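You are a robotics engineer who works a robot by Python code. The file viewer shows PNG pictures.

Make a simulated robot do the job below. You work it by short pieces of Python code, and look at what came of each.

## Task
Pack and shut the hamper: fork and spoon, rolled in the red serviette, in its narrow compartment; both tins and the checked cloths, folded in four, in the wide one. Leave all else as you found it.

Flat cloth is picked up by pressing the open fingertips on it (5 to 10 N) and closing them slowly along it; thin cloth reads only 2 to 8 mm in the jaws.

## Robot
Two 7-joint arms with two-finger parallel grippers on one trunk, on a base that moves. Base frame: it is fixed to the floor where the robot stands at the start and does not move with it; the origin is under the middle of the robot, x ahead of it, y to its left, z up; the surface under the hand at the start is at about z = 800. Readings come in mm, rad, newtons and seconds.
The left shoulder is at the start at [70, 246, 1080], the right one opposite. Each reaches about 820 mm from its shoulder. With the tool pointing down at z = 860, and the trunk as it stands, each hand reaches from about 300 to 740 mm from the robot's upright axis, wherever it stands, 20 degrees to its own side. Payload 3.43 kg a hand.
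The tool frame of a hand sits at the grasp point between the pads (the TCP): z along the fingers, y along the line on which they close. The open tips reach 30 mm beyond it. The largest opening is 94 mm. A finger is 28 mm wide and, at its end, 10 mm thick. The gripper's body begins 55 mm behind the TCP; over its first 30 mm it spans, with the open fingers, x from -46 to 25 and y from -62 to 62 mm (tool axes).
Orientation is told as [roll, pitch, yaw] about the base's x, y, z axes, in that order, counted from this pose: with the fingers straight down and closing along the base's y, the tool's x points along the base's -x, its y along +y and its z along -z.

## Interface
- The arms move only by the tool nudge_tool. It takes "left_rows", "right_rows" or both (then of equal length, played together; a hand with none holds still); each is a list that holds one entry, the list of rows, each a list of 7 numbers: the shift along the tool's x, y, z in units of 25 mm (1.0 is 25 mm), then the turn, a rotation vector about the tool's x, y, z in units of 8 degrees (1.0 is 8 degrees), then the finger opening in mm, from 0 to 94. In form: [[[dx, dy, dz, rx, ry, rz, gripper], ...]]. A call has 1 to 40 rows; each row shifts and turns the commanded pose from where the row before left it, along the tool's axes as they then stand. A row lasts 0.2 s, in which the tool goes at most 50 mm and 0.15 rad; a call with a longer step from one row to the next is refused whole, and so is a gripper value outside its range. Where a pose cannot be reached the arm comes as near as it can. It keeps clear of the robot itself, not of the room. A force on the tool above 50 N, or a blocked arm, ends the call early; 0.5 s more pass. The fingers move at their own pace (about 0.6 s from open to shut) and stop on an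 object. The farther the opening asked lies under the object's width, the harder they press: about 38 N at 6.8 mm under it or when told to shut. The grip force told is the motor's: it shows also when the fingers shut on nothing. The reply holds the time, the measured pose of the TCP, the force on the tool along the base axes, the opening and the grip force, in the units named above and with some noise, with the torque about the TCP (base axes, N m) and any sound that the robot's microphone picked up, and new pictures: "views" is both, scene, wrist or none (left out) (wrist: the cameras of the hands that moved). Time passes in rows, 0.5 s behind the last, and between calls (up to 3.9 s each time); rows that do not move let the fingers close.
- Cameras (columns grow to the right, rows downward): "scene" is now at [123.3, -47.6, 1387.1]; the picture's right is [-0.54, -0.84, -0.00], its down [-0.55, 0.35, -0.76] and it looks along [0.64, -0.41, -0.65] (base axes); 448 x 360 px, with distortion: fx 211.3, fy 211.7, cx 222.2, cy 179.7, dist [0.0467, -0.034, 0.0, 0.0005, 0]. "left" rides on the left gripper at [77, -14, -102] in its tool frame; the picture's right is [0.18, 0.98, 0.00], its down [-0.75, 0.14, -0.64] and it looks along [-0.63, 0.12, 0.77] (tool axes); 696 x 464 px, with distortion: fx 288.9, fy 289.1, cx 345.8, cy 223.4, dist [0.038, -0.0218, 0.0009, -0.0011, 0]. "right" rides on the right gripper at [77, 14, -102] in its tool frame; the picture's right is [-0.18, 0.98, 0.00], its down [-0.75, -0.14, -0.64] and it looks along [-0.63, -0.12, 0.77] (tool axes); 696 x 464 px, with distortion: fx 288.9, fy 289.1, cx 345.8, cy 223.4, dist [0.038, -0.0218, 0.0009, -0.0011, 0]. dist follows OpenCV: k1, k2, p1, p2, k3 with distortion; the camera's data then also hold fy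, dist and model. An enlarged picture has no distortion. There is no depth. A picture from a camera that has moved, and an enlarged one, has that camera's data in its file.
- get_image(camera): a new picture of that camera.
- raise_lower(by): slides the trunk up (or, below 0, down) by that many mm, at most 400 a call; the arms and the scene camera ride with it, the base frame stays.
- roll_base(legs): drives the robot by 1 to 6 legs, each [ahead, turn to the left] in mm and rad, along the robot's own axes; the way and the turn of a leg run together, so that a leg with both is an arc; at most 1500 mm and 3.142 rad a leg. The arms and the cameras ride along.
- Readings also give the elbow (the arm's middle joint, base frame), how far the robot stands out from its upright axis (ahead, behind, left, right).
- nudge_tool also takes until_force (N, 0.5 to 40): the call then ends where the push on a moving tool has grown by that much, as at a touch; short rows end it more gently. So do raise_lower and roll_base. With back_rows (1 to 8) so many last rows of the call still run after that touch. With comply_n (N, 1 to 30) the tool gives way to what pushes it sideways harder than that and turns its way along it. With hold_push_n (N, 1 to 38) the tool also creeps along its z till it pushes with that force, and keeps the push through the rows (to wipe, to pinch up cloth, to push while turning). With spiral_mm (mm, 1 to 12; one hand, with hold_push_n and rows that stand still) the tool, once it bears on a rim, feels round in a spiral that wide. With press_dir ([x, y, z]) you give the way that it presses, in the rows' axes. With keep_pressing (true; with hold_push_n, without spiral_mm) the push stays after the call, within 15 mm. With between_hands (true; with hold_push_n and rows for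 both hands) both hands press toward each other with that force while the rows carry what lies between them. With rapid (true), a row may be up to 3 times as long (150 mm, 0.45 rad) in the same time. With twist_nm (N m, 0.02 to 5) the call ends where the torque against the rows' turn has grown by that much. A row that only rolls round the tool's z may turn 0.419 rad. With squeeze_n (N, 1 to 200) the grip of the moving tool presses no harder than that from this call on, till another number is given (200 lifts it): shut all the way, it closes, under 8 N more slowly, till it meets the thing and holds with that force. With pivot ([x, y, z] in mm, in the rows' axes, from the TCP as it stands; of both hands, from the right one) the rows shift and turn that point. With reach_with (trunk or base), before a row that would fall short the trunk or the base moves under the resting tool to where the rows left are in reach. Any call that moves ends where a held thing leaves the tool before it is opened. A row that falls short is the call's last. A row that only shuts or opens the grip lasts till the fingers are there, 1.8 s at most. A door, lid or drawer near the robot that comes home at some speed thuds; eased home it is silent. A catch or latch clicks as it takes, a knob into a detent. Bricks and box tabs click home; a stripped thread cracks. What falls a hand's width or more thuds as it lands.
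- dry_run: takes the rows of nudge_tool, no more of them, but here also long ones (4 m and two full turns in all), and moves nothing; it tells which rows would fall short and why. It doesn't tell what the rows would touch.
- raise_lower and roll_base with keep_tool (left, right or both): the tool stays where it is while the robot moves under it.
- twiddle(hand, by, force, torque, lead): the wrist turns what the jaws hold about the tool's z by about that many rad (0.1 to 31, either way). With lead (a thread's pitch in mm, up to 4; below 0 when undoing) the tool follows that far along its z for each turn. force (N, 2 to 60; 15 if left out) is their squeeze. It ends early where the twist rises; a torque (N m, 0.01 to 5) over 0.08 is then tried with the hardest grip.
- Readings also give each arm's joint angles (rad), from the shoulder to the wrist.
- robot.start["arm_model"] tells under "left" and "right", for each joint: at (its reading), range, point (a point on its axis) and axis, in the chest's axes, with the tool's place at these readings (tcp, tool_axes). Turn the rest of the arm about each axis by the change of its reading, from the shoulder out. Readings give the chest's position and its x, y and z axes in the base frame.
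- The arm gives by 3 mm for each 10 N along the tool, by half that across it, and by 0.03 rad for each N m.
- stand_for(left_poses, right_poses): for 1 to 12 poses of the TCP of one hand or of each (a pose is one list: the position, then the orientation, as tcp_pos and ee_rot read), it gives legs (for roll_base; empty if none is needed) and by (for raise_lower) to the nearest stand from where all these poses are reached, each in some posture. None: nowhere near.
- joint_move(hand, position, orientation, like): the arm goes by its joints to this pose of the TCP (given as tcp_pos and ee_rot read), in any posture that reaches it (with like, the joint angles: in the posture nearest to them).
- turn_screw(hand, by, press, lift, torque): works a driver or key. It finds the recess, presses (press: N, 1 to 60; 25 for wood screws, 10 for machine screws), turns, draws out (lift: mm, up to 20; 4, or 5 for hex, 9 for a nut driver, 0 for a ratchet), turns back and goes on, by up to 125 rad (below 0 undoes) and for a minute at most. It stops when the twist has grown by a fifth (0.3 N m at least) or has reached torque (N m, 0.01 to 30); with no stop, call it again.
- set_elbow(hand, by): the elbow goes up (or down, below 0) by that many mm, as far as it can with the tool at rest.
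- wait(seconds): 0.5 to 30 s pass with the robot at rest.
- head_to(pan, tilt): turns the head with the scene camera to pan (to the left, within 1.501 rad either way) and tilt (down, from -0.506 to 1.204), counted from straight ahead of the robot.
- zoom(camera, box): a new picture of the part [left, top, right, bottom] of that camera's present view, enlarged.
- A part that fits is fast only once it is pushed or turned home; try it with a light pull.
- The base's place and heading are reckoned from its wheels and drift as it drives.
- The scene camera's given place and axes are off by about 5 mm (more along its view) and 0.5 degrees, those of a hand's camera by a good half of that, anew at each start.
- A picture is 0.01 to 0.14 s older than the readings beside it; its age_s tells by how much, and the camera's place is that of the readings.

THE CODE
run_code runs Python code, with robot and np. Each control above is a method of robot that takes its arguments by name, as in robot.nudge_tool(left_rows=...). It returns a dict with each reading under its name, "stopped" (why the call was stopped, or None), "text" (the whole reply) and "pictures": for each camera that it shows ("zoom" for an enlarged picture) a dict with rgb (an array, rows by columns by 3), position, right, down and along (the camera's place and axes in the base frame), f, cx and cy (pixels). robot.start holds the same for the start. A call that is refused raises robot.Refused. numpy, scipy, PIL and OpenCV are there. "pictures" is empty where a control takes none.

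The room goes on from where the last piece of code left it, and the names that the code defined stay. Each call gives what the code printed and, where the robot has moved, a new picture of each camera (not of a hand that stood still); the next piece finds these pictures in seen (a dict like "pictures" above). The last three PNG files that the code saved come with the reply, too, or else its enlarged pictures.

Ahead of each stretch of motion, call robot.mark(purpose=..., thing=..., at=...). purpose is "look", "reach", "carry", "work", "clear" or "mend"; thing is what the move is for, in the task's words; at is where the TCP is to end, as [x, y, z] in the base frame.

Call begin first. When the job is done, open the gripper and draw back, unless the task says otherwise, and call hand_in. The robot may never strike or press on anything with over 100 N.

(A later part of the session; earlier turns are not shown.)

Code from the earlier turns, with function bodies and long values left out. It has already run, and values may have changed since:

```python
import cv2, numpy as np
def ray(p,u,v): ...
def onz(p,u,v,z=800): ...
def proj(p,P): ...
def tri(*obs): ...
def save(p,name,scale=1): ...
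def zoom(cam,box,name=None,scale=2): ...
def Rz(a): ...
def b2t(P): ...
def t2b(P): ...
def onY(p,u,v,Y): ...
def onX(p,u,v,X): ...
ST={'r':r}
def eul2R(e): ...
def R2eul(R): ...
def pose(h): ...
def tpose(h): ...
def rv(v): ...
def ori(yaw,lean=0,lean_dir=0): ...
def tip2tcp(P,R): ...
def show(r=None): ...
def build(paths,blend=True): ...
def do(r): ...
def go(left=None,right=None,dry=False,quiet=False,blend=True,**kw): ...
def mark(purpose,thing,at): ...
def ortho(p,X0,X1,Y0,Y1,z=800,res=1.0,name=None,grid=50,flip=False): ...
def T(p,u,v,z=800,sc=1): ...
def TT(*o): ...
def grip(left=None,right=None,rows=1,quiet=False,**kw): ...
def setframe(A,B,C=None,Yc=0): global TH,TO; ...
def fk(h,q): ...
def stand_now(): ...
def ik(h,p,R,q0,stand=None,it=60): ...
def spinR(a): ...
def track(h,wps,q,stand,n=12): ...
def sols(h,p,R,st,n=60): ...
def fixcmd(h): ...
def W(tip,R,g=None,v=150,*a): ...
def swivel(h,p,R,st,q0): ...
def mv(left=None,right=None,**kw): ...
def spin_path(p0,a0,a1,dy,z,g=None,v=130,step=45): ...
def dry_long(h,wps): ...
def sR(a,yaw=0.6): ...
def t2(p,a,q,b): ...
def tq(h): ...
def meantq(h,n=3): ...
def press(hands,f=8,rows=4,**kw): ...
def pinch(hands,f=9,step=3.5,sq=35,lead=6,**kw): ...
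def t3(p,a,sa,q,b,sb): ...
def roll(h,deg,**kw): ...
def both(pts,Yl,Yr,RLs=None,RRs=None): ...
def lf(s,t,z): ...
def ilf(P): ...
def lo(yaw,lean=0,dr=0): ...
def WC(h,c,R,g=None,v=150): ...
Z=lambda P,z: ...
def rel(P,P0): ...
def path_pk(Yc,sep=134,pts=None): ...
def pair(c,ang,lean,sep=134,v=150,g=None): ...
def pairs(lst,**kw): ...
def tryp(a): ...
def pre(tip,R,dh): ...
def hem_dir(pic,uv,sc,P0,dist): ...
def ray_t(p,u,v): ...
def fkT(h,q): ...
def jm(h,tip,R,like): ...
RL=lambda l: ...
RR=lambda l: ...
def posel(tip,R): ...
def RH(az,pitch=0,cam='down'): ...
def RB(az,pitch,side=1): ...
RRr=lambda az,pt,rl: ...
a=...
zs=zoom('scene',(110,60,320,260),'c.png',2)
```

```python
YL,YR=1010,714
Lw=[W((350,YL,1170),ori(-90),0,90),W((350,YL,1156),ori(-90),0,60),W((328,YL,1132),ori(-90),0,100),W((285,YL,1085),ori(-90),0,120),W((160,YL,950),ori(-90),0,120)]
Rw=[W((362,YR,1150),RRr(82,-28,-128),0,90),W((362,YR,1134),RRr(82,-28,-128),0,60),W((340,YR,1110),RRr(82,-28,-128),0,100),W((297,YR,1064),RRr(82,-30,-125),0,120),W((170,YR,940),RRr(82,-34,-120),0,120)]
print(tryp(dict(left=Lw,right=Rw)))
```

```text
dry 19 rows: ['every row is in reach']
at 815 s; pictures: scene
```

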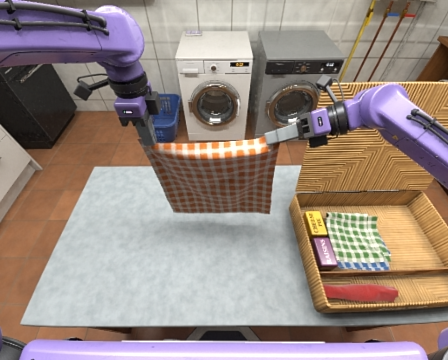

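```python
mark('work','orange checked cloth',Rw[-1][0])
mv(left=Lw[:1],right=Rw[:1])
zs=zoom('scene',(100,90,310,260),'c.png',2)
```

```text
left tcp [ 350.1 1008.9 1199.9] tip [ 350.1 1008.9 1169.9] z [  -0.    0. -100.] x [  0. 100.  -0.] w 1.1 gf 37.5 F [-0.4 -1.3  0.1] q [2.69, 0.19, 0.21, 1.6, 0.09, -1.35, -0.96] elb [  41.  1074.9 1504. ]
right tcp [ 358.8  688.7 1163.8] tip [ 362.6  714.9 1149.7] z [ 13.  87. -47.] x [82. 18. 55.] w 5.3 gf 38.1 F [0.3 5.7 0.9] q [1.34, 0.96, 1.83, 1.76, -0.63, -1.0, -2.9] elb [  76.1  310.7 1225. ]
base [-179.6  779.1] 360.0 chest z 1260.4 t 816.7
>> left joints allow a turn about the tool's z of: [3.491, -2.443]
>> right joints allow a turn about the tool's z of: [6.283, -0.349]
at 817 s; pictures: scene, right, left, c.png
```

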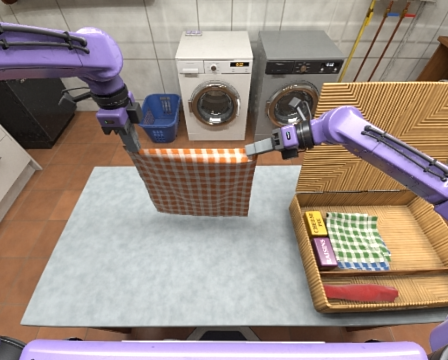

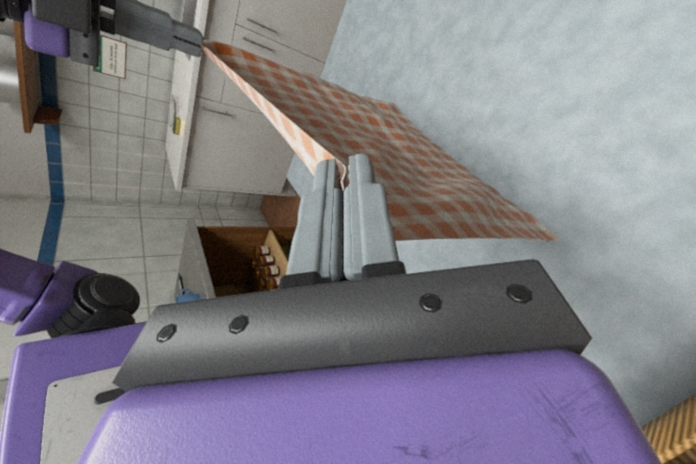

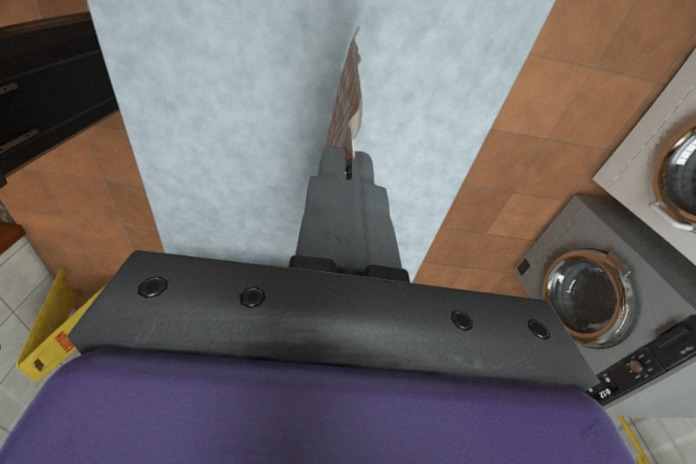

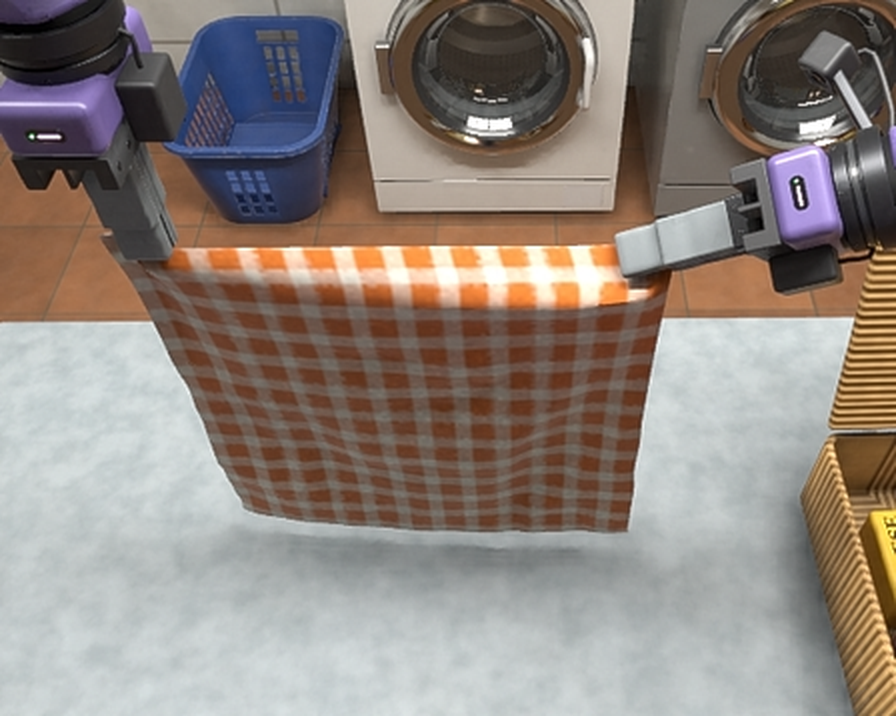

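```python
print('LL',t3(zs,(243,510),2,seen['left'],(358,27),1)); print('LR',t3(zs,(628,531),2,seen['right'],(557,239),1))
YL=1008
Lw=[W((346,YL,1154),ori(-90),0,60),W((326,YL,1132),ori(-90),0,100),W((285,YL,1085),ori(-90),0,120),W((160,YL,950),ori(-90),0,120)]
Rw=[W((358,YR,1134),RRr(82,-28,-128),0,60),W((338,YR,1112),RRr(82,-28,-128),0,100),W((297,YR,1066),RRr(82,-30,-125),0,120),W((170,YR,940),RRr(82,-34,-120),0,120)]
mv(left=Lw,right=Rw)
zs=zoom('scene',(110,170,300,310),'c.png',2)
ortho(zs,120,440,630,1090,802,0.5,'b.png',grid=50)
```

```text
LL (array([ 363.5, 1037.1,  826.2]), [4.5, 4.5])
LR (array([337.2, 684.1, 841.9]), [1.8, 1.8])
left tcp [ 160.6 1007.9  980.4] tip [ 160.6 1008.   950.4] z [   0.    0. -100.] x [  0. 100.   0.] w 1.1 gf 38.4 F [-0.6 -0.6  0.5] q [2.59, 0.06, 0.08, 2.4, -0.37, -0.26, -1.05] elb [  65.8 1039.1 1491. ]
right tcp [167.2 690.2 957. ] tip [170.6 714.9 940.2] z [ 11.  82. -56.] x [89. 16. 42.] w 5.3 gf 38.4 F [0.5 4.3 0.9] q [1.0, 1.25, 1.48, 2.26, -1.24, -0.43, -2.92] elb [ -10.6  267.2 1193. ]
base [-179.6  779.1] 360.0 chest z 1259.4 t 820.5
>> left joints allow a turn about the tool's z of: [2.967, -2.793]
>> right joints allow a turn about the tool's z of: [6.283, 0.0]
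at 821 s; pictures: scene, right, left, c.png, b.png
```

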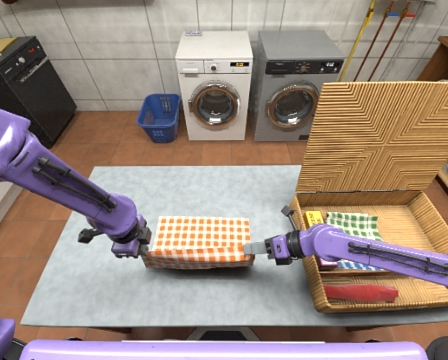

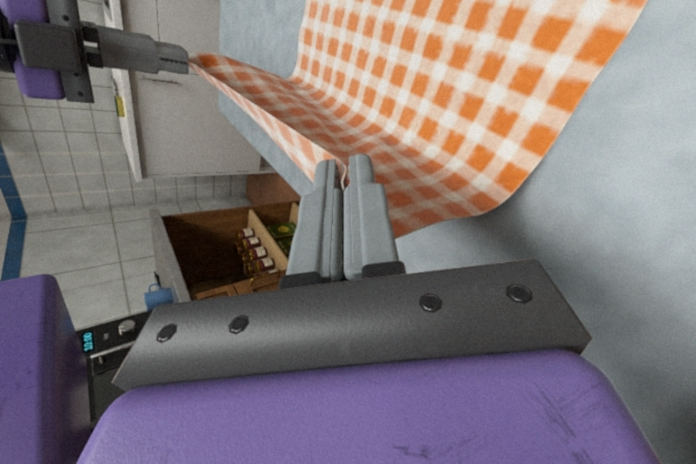

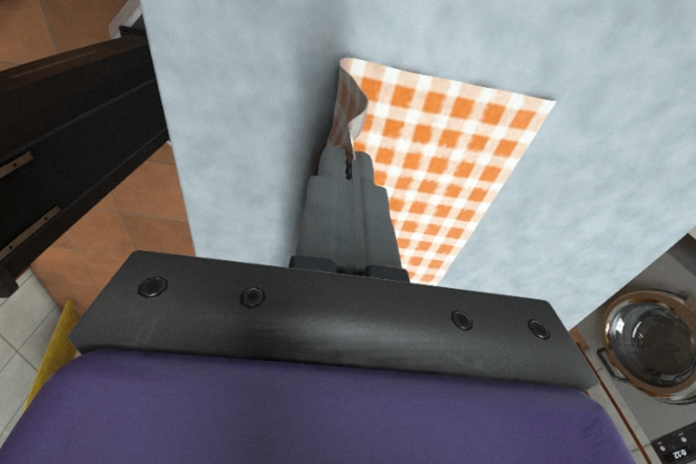

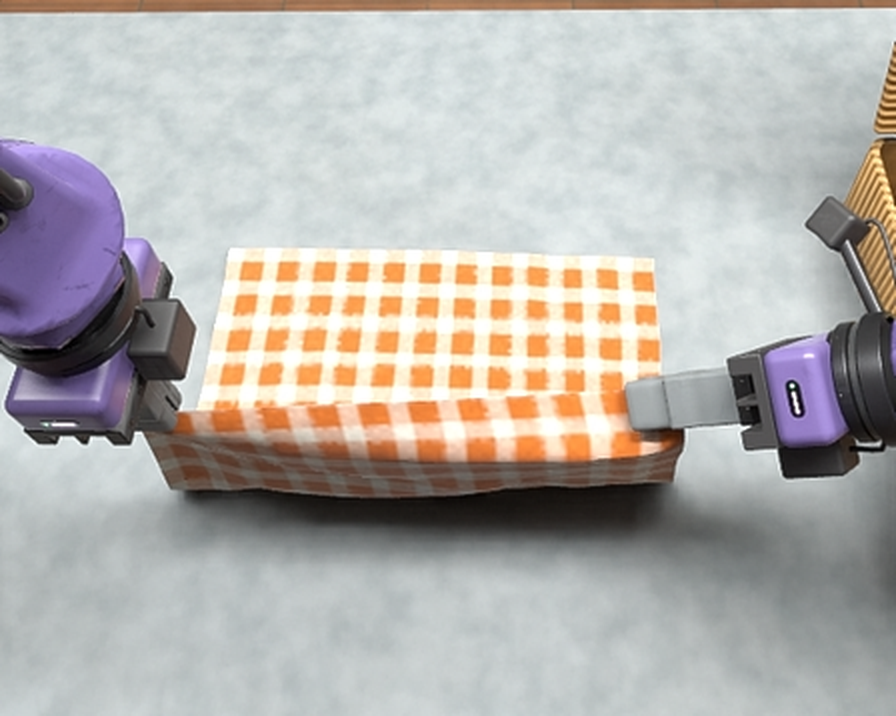

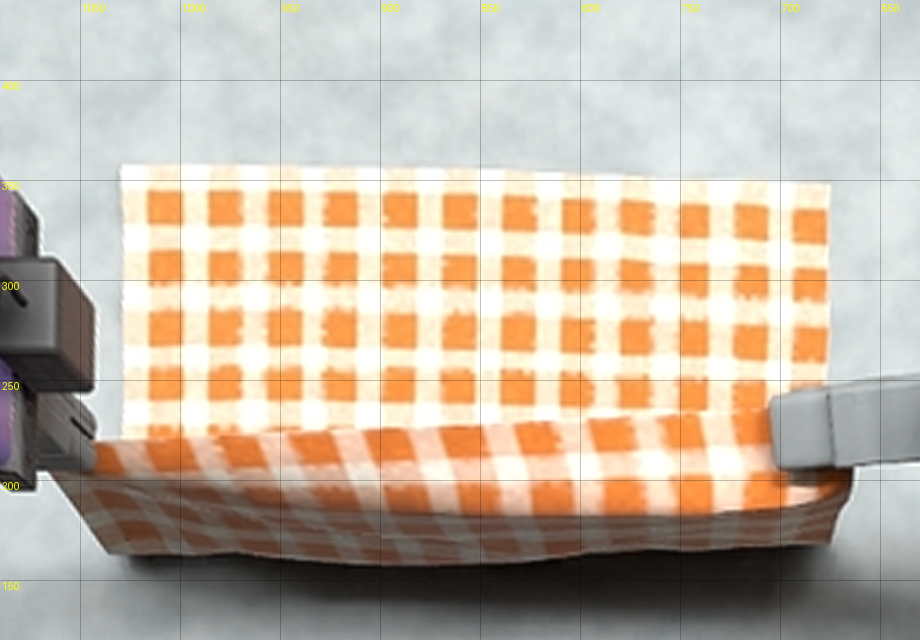

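```python
print(T(seen['left'],556,101,z=802))
def foldrows(ln):
    Lw=[W((212,1005,948),ori(-90,ln*0.3,180),0,110),W((276,1003,918),ori(-90,ln*0.65,180),0,110),W((320,1001,872),ori(-90,ln*0.9,180),0,90),W((338,1001,824),ori(-90,ln,180),0,60)]
    Rw=[W((207,711,938),RRr(84,-38,-112),0,110),W((265,709,910),RRr(85,-44,-102),0,110),W((307,707,868),RRr(86,-48,-94),0,90),W((325,707,824),RRr(86,-50,-90),0,60)]
    return dict(left=Lw,right=Rw)
for ln in (35,28,20): print(ln,tryp(foldrows(ln)))
```

```text
[ 352.2 1036.6  802. ]
35 dry 16 rows: ['every row is in reach']

28 dry 16 rows: ['every row is in reach']

20 dry 15 rows: ['every row is in reach']
at 821 s; pictures: scene
```

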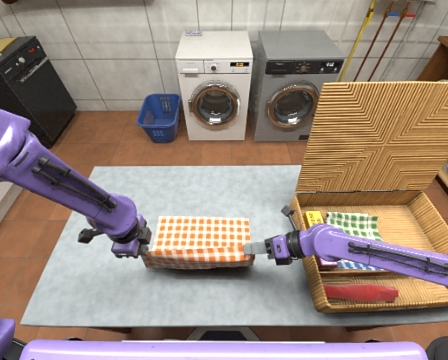

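```python
ln=38
Lw=[W((211,1007,948),ori(-90,ln*0.3,180),0,110),W((274,1006,918),ori(-90,ln*0.65,180),0,110),W((317,1005,872),ori(-90,ln*0.9,180),0,90),W((335,1005,824),ori(-90,ln,180),0,60)]
Rw=[W((206,713,938),RRr(84,-38,-112),0,110),W((262,712,910),RRr(85,-44,-102),0,110),W((303,711,868),RRr(86,-48,-94),0,90),W((321,711,824),RRr(86,-50,-90),0,60)]
mark('work','orange checked cloth',Rw[-1][0])
mv(left=Lw,right=Rw)
zs=zoom('scene',(110,170,300,310),'c.png',2)
ortho(zs,120,440,630,1090,804,0.5,'b.png',grid=50)
```

```text
dry 16 rows: ['left hand would fall short: row 15, 16 (row 15: the arm is stretched; short by 6.0 mm and 0.0 rad; the last pose is in reach with the trunk moved by -50.0 mm; with reach_with the robot looks for a place from which the rows are in reach)']

Traceback (most recent call last):
  File "code310", line 5, in <module>
    mv(left=Lw,right=Rw)
    ~~^^^^^^^^^^^^^^^^^^
  File "code39", line 7, in mv
    print(b.getvalue()); raise RuntimeError('not in reach')
                         ^^^^^^^^^^^^^^^^^^^^^^^^^^^^^^^^^^
RuntimeError: not in reach
at 821 s; pictures: scene
```

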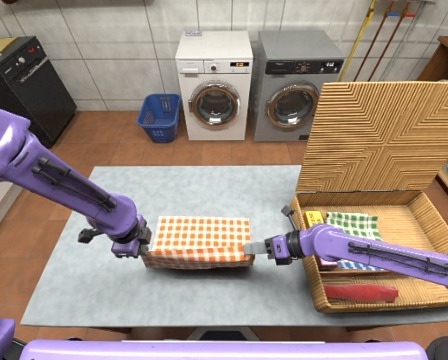

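```python
ln=30
Lw=[W((211,1007,948),ori(-90,ln*0.3,180),0,110),W((274,1006,918),ori(-90,ln*0.65,180),0,110),W((317,1005,872),ori(-90,ln*0.9,180),0,90),W((335,1005,824),ori(-90,ln,180),0,60)]
mv(left=Lw,right=Rw)
zs=zoom('scene',(110,170,300,310),'c.png',2)
ortho(zs,120,440,630,1090,804,0.5,'b.png',grid=50)
```

```text
left tcp [ 350.9 1003.9  850.9] tip [ 336.  1003.8  824.8] z [-50.  -0. -87.] x [  0. 100.  -0.] w 1.1 gf 38.1 F [-0.8 -0.  -1.1] q [1.52, 0.08, 0.29, 0.7, 0.18, -1.63, -0.95] elb [ 176.7 1038.8 1216. ]
right tcp [320.6 692.8 847.2] tip [322.1 712.1 824.3] z [  5.  64. -76.] x [100.  -7.   1.] w 5.3 gf 38.0 F [ 0.2  3.7 -0.6] q [1.09, 0.73, 1.46, 1.49, -1.05, -0.74, -2.48] elb [  97.2  361.8 1147. ]
base [-179.6  779.1] 360.0 chest z 1259.7 t 824.3
>> left joints allow a turn about the tool's z of: [2.269, -4.189]
>> right joints allow a turn about the tool's z of: [6.283, -0.524]
at 824 s; pictures: scene, right, left, c.png, b.png
```

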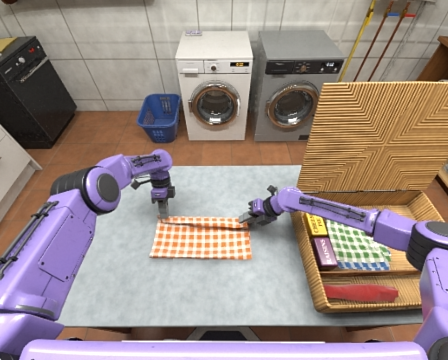

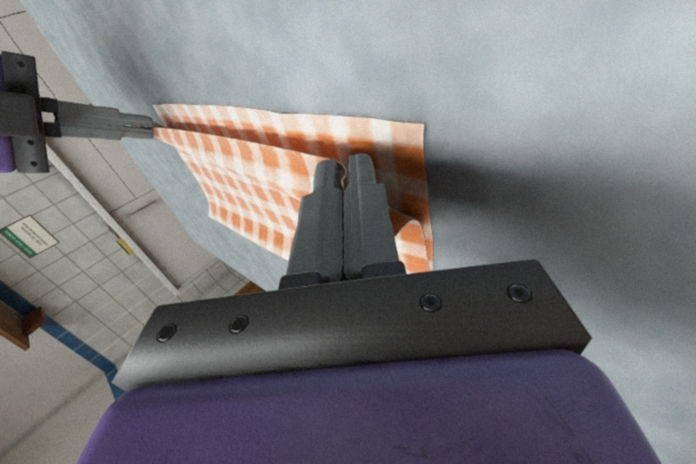

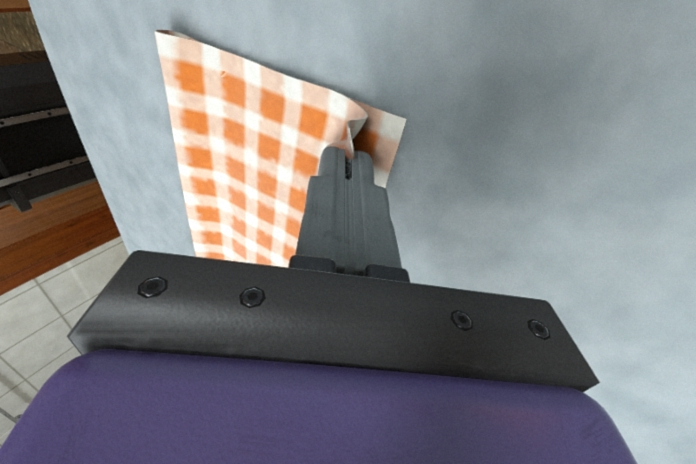

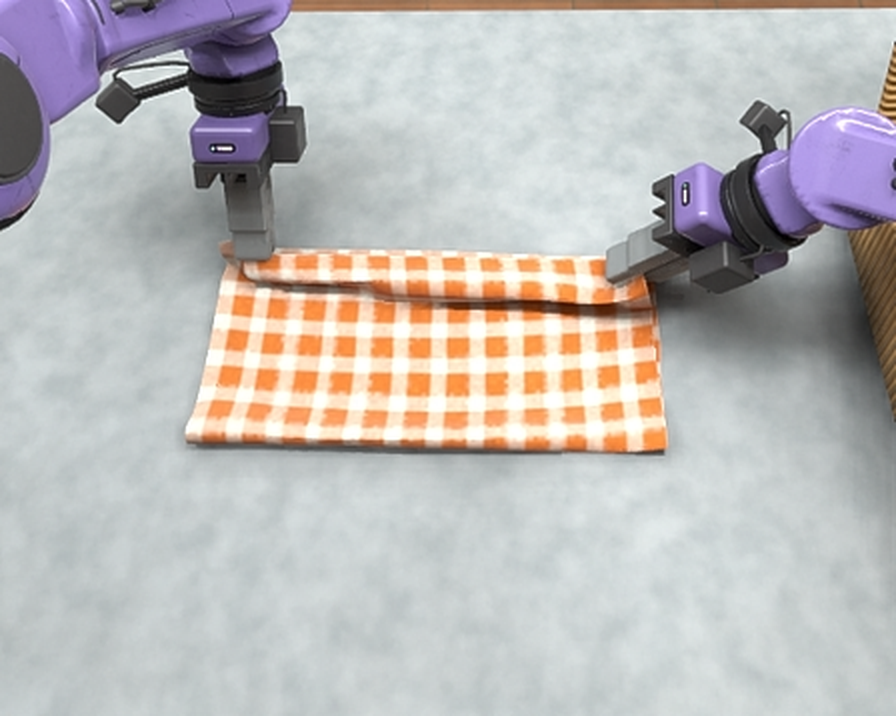

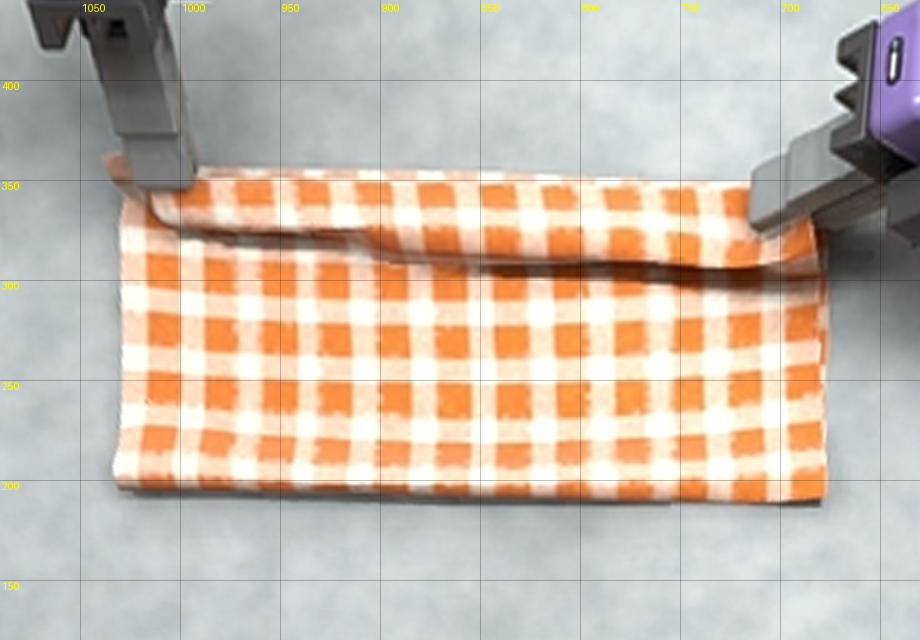

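```python
def wp(xl,zl_,f,v):
    return W((xl,1005,zl_),ori(-90,30*f,180),0,v),W((xl-6-8*f,711,zl_-6*(1-f)),RRr(84+2*f,-38-12*f,-112+22*f),0,v)
seq=[(300,885,0.8,110),(235,935,0.4,120),(160,940,0.0,120),(150,925,0.0,80),(195,918,0.3,100),(250,898,0.6,100),(295,866,0.85,90),(324,836,1,70),(338,820,1,50)]
o=[wp(*s) for s in seq]; a=dict(left=[p for p,q in o],right=[q for p,q in o])
mark('mend','orange checked cloth',a['right'][-1][0])
mv(**a)
zs=zoom('scene',(110,170,300,310),'c.png',2)
ortho(zs,120,440,630,1090,804,0.5,'b.png',grid=50)
```

```text
left tcp [ 353.4 1004.   846.3] tip [ 338.5 1004.1  820.3] z [-50.   0. -87.] x [  0. 100.   0.] w 1.1 gf 38.0 F [-0.8 -0.  -1.4] q [1.48, 0.07, 0.29, 0.64, 0.2, -1.66, -0.95] elb [ 175.8 1036.2 1206. ]
right tcp [323.4 693.3 843. ] tip [324.9 712.7 820.1] z [  5.  64. -76.] x [100.  -7.   1.] w 5.3 gf 38.1 F [0.7 3.6 0.3] q [1.07, 0.71, 1.48, 1.46, -1.04, -0.75, -2.49] elb [  97.8  365.4 1143. ]
base [-179.6  779.1] 360.0 chest z 1260.2 t 830.3
>> left joints allow a turn about the tool's z of: [2.269, -4.189]
>> right joints allow a turn about the tool's z of: [6.283, -0.524]
at 830 s; pictures: scene, right, left, c.png, b.png
```

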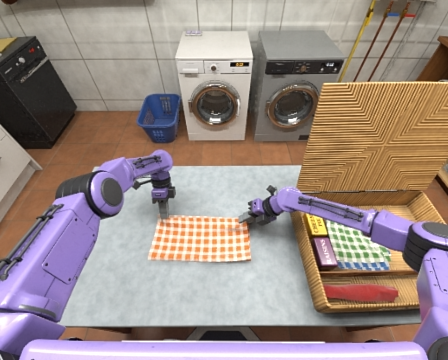

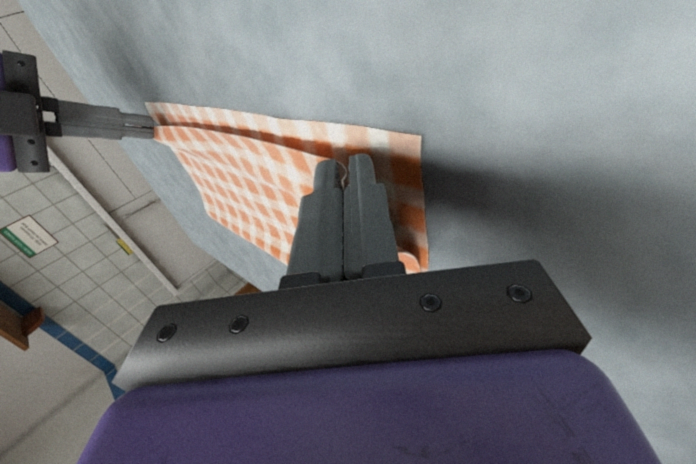

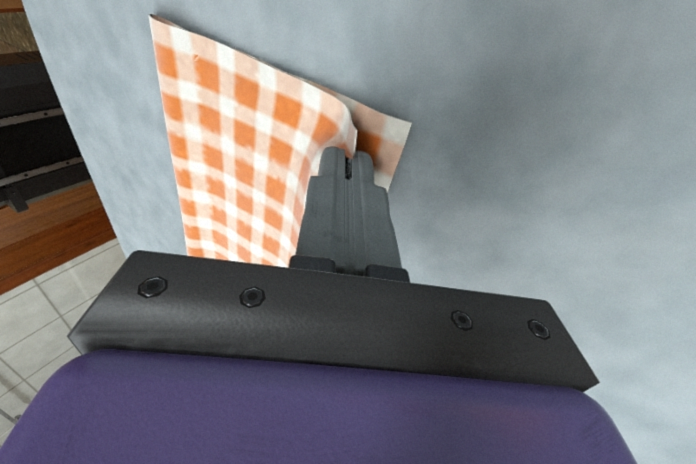

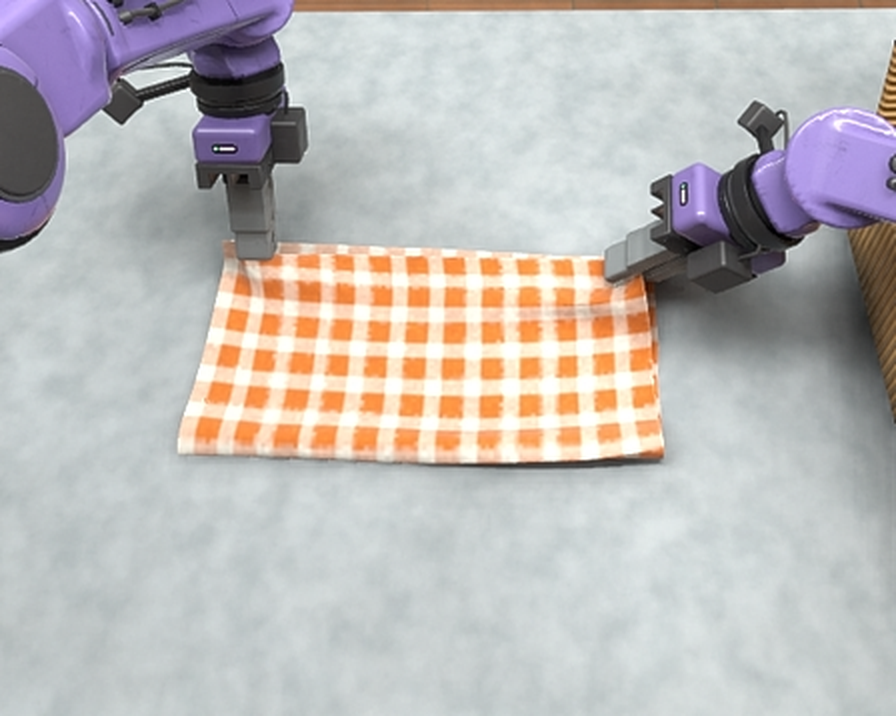

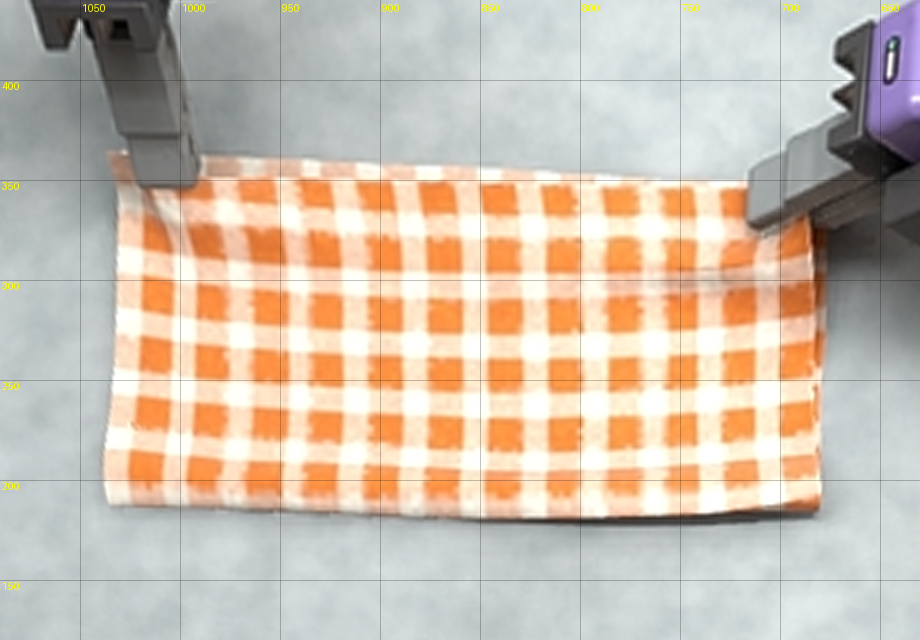

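```python
pL,RL_=tpose('left'); tipL=pL+30*RL_[:,2]; pR,RR_=tpose('right'); tipR=pR+30*RR_[:,2]
mark('clear','orange checked cloth',(330,665,905))
grip(left=14,right=16,quiet=True)
mv(left=[W(tipL+np.array([16,0,14]),ori(-90,26,180),16,60),W((362,1008,890),ori(-95,10,180),24,130)],right=[W(tipR+np.array([0,-26,16]),RR_,18,60),W((325,668,890),RRr(86,-58,-80),24,130)])
zs=zoom('scene',(130,185,280,290),'c.png',2)
ortho(zs,150,400,650,1070,804,0.42,'b.png',grid=25)
```

```text
left tcp [ 368.4 1006.9  919.6] tip [ 363.3 1006.8  890. ] z [-17.  -0. -99.] x [  9. 100.  -2.] w 24.3 gf 0.1 F [-0.3 -0.3  0.1] q [1.96, 0.14, 0.23, 1.3, -0.07, -1.03, -1.16] elb [ 166.4 1060.5 1342. ]
right tcp [325.  653.1 914.6] tip [326.1 669.  889.2] z [  4.  53. -85.] x [ 97. -22.  -9.] w 24.3 gf 0.1 F [ 0.6  2.7 -1.2] q [1.3, 0.85, 1.4, 1.66, -1.09, -0.93, -2.04] elb [  94.   333.7 1199. ]
base [-179.6  779.1] 360.0 chest z 1260.5 t 832.9
>> left joints allow a turn about the tool's z of: [2.269, -4.363]
>> right joints allow a turn about the tool's z of: [6.283, -1.047]
at 833 s; pictures: scene, right, left, c.png, b.png
```

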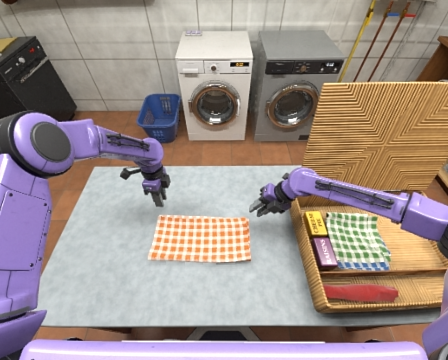

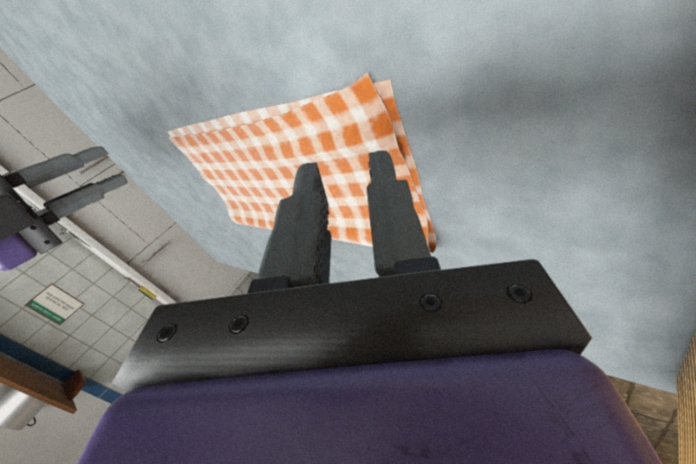

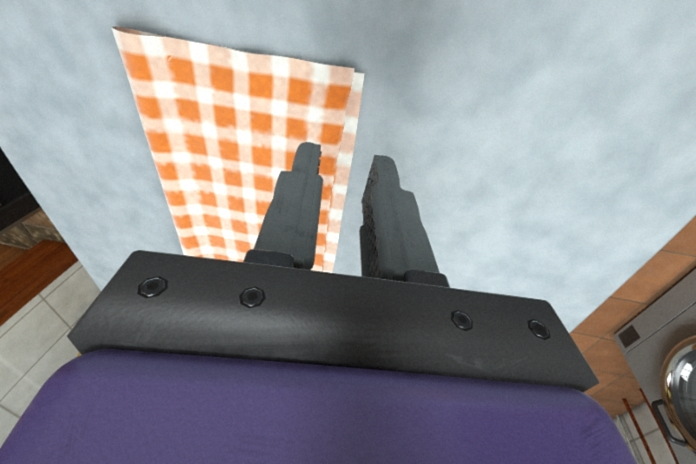

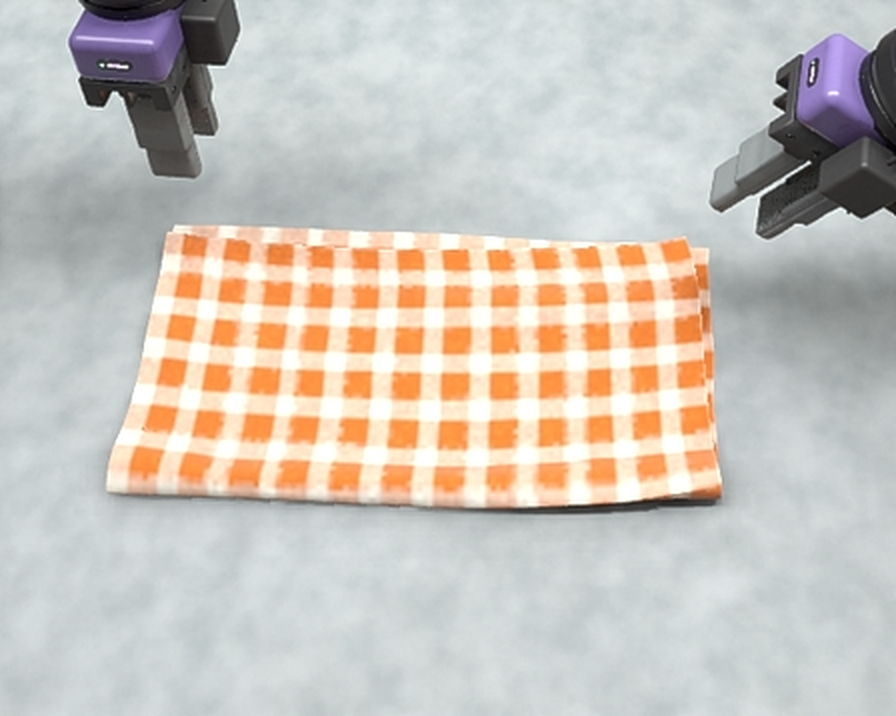

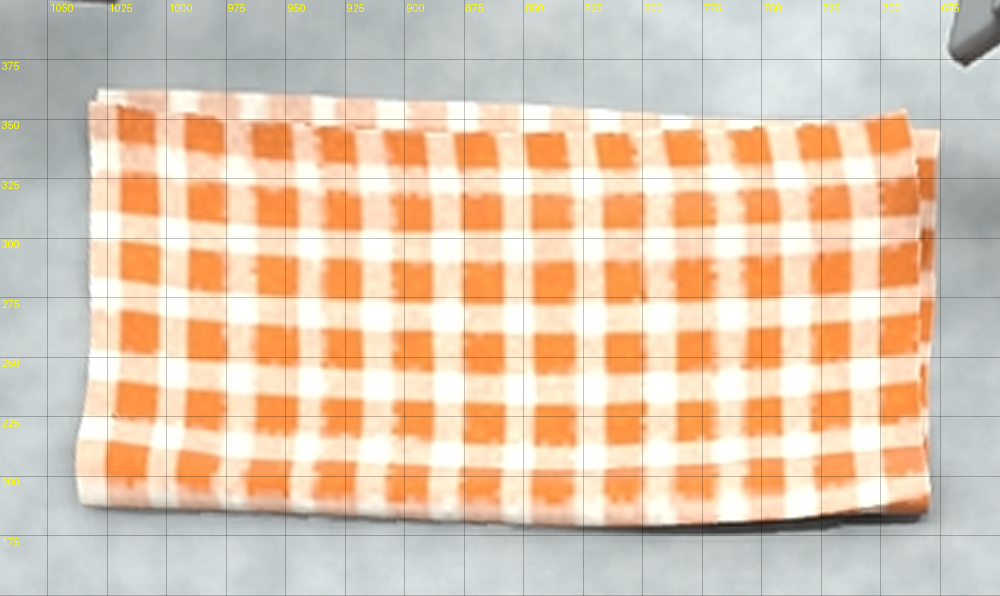

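```python
ang=179.0; cO=np.array([269,855,0.])
Lh,Rh_=pair(Z(cO,1018),ang,0,sep=134,g=56,v=200)
a=dict(left=[W((270,960,965),ori(-50),40,200),Lh],right=[W((340,750,965),RRr(86,-75,-85),40,200),Rh_])
mark('reach','orange checked cloth',Rh_[0]-np.array([0,0,178]))
mv(**a,quiet=True)
do(robot.raise_lower(by=-178)); ST['cmd']={}; show()
pr=robot.get_image(camera='right')['pictures']['right']; pl=robot.get_image(camera='left')['pictures']['left']
save(pr,'a.png',1.6); save(pl,'b.png',1.6)
```

```text
left tcp [202.3 855.6 870.9] tip [202.4 855.6 840.9] z [   0.   -0. -100.] x [-100.    2.   -0.] w 56.2 gf 0.1 F [-0.6  0.4  1.2] q [2.77, -0.28, 0.43, 2.13, 0.33, -0.65, 0.51] elb [  13.7  932.3 1328. ]
right tcp [336.6 855.1 871.2] tip [336.6 855.2 841.2] z [   0.    0. -100.] x [100.  -2.   0.] w 56.2 gf 0.1 F [-0.   0.3 -0.9] q [1.72, -0.01, 1.31, 1.19, -0.84, -1.65, -1.47] elb [ 177.5  562.9 1116. ]
base [-179.6  779.1] 360.0 chest z 1082.0 t 839.1
at 839 s; pictures: scene, right, left, a.png, b.png
```

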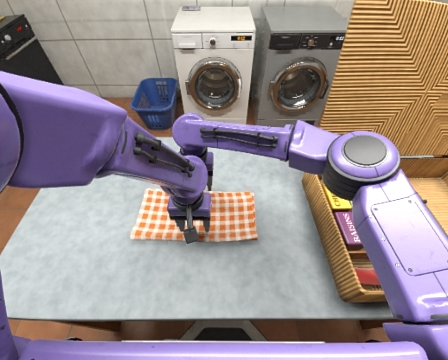

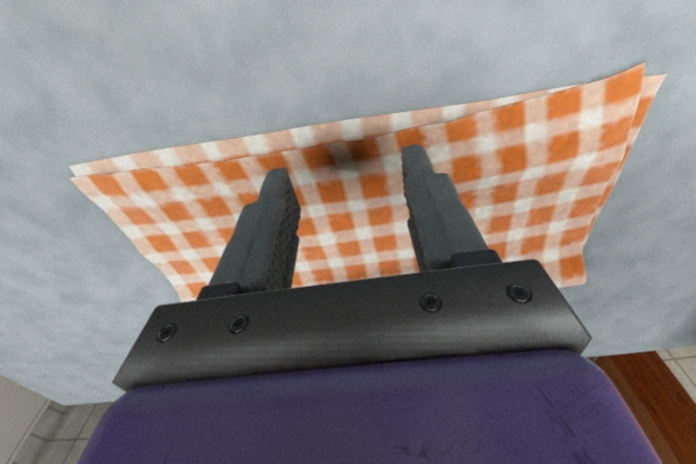

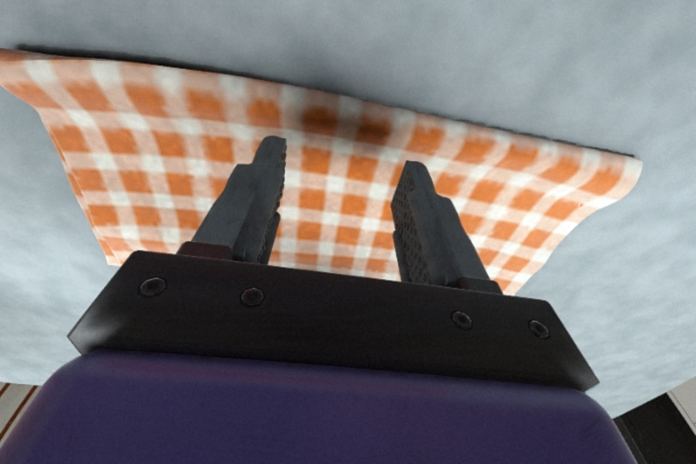

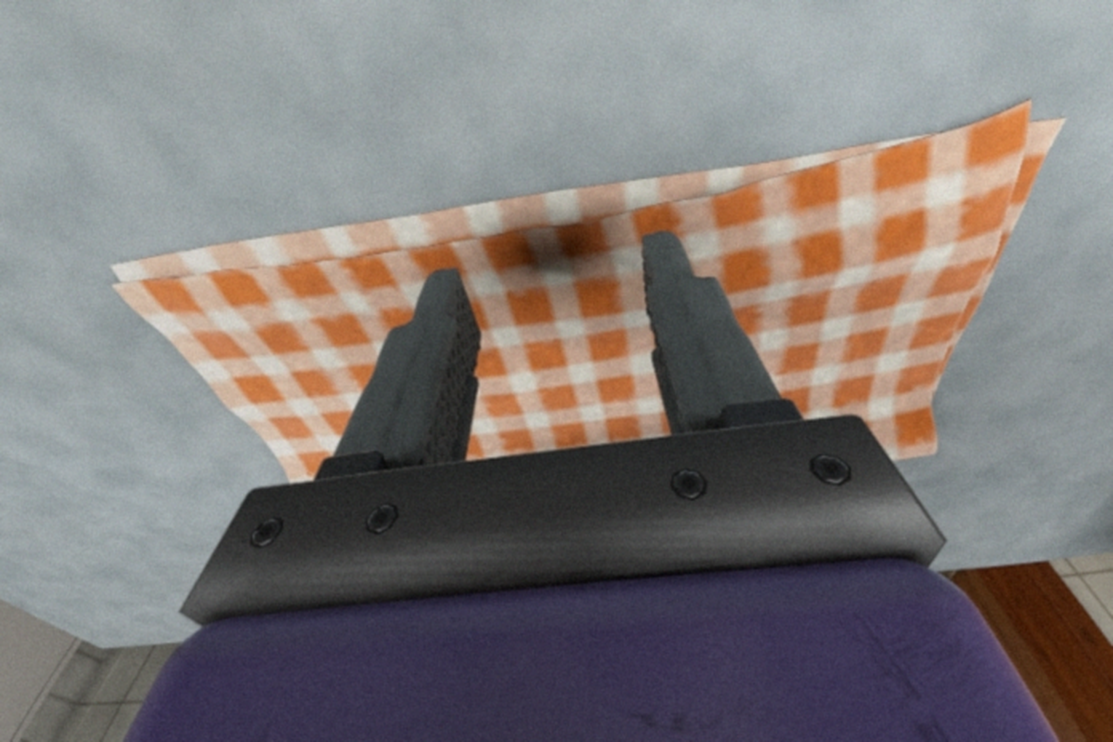

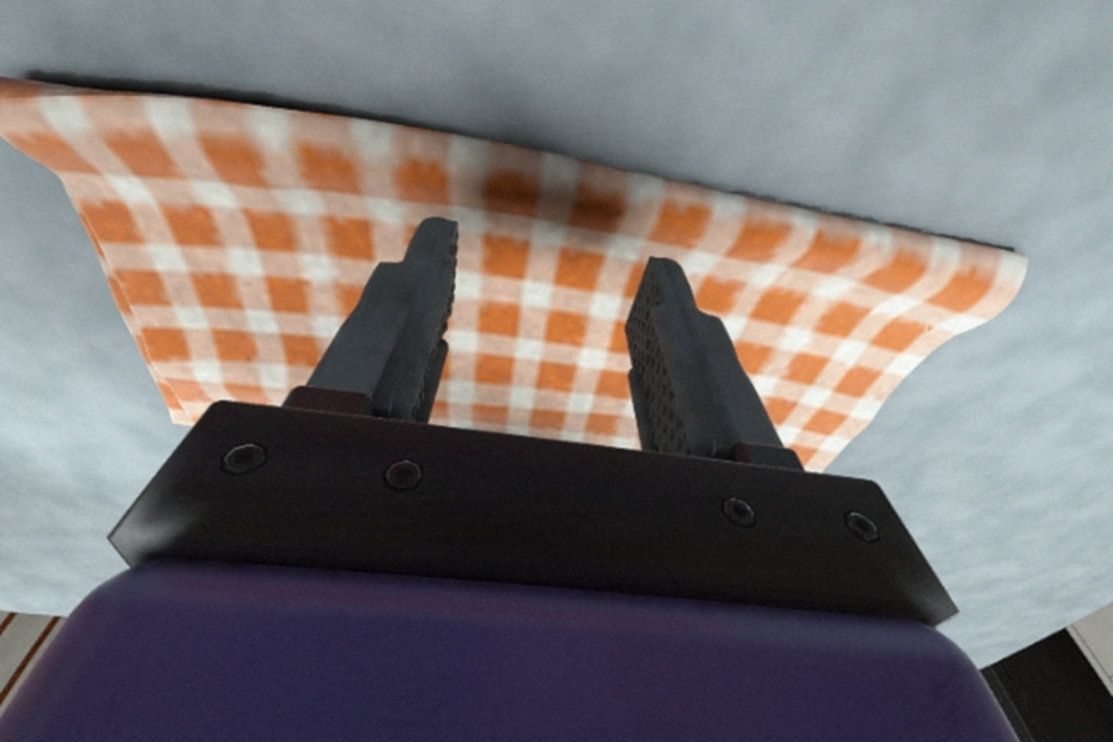

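```python
for nm,p,uv,z in [('lowhem',pr,(545,193),802),('tophem',pr,(530,228),804),('LL',pr,(111,266),802),('TL',pr,(113,286),804),('LR',pr,(1065,119),802),('fold mid',pl,(545,152),806),('foldL',pl,(1027,258),808),('foldR',pl,(28,72),802)]:
    print(nm,T(p,*uv,z=z,sc=1.6))
a=pairs([((269,855,803),179,0),((275,850,990),176,0),((300,800,1040),160,12),((334,704,1080),122,28)],sep=134,v=130)
print(tryp(a))
```

```text
lowhem [351.9 855.  802. ]
tophem [340.5 863.3 804. ]
LL [ 356.8 1036.   802. ]
TL [ 349.2 1040.3  804. ]
LR [341.9 678.6 802. ]
fold mid [172.3 848.3 806. ]
foldL [ 179.9 1039.1  808. ]
foldR [176.4 683.2 802. ]
dry 19 rows: ['every row is in reach']
at 839 s; pictures: scene
```

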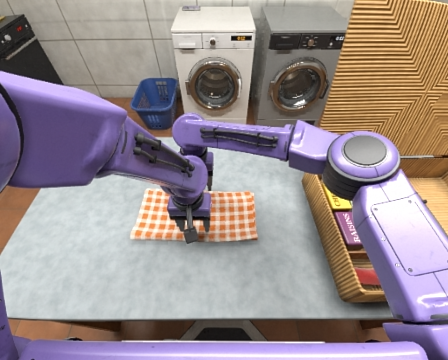

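```python
PF=np.array([338,853.5,0.]); PN=np.array([197,855,0.]); ang=179.4
mark('work','orange checked cloth',Z(PF,834))
mv(right=[W(Z(PF,805),ori(ang),56,60)],left=[W(Z(PN,805),ori(ang-180),56,60)],quiet=True)
r=pinch(['left','right'],f=10,step=3.5)
if r['stopped']:
    r=do(robot.nudge_tool(left_rows=[[[0,0,0,0,0,0,0.]]*3],right_rows=[[[0,0,0,0,0,0,0.]]*3],squeeze_n=35)); show()
zr=zoom('right',(230,70,460,250),'a.png',1.5)
zl=zoom('left',(230,70,460,250),'b.png',1.5)
```

```text
left tcp [197.3 854.7 832. ] tip [197.5 854.8 802. ] z [   1.    0. -100.] x [-100.    0.   -0.] w 3.8 gf 9.7 F [1.5 0.3 6.5] q [2.63, -0.27, 0.44, 2.13, 0.13, -0.52, 0.63] elb [  47.3  936.2 1310. ]
right tcp [337.1 853.3 831.9] tip [337.2 853.2 801.9] z [   0.   -0. -100.] x [100.  -1.   0.] w 2.7 gf 38.1 F [-2.1  0.3 11.3] q [1.65, -0.03, 1.27, 1.16, -0.9, -1.58, -1.51] elb [ 178.1  568.7 1096. ]
base [-179.6  779.1] 360.0 chest z 1081.5 t 846.0
>> left_mean force: [-0.57, -0.6, 9.18]
>> right_mean force: [0.12, -0.53, 9.44]
>> left joints allow a turn about the tool's z of: [4.887, 0.0]
>> right joints allow a turn about the tool's z of: [4.014, -1.571]
at 846 s; pictures: scene, right, left, a.png, b.png
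```

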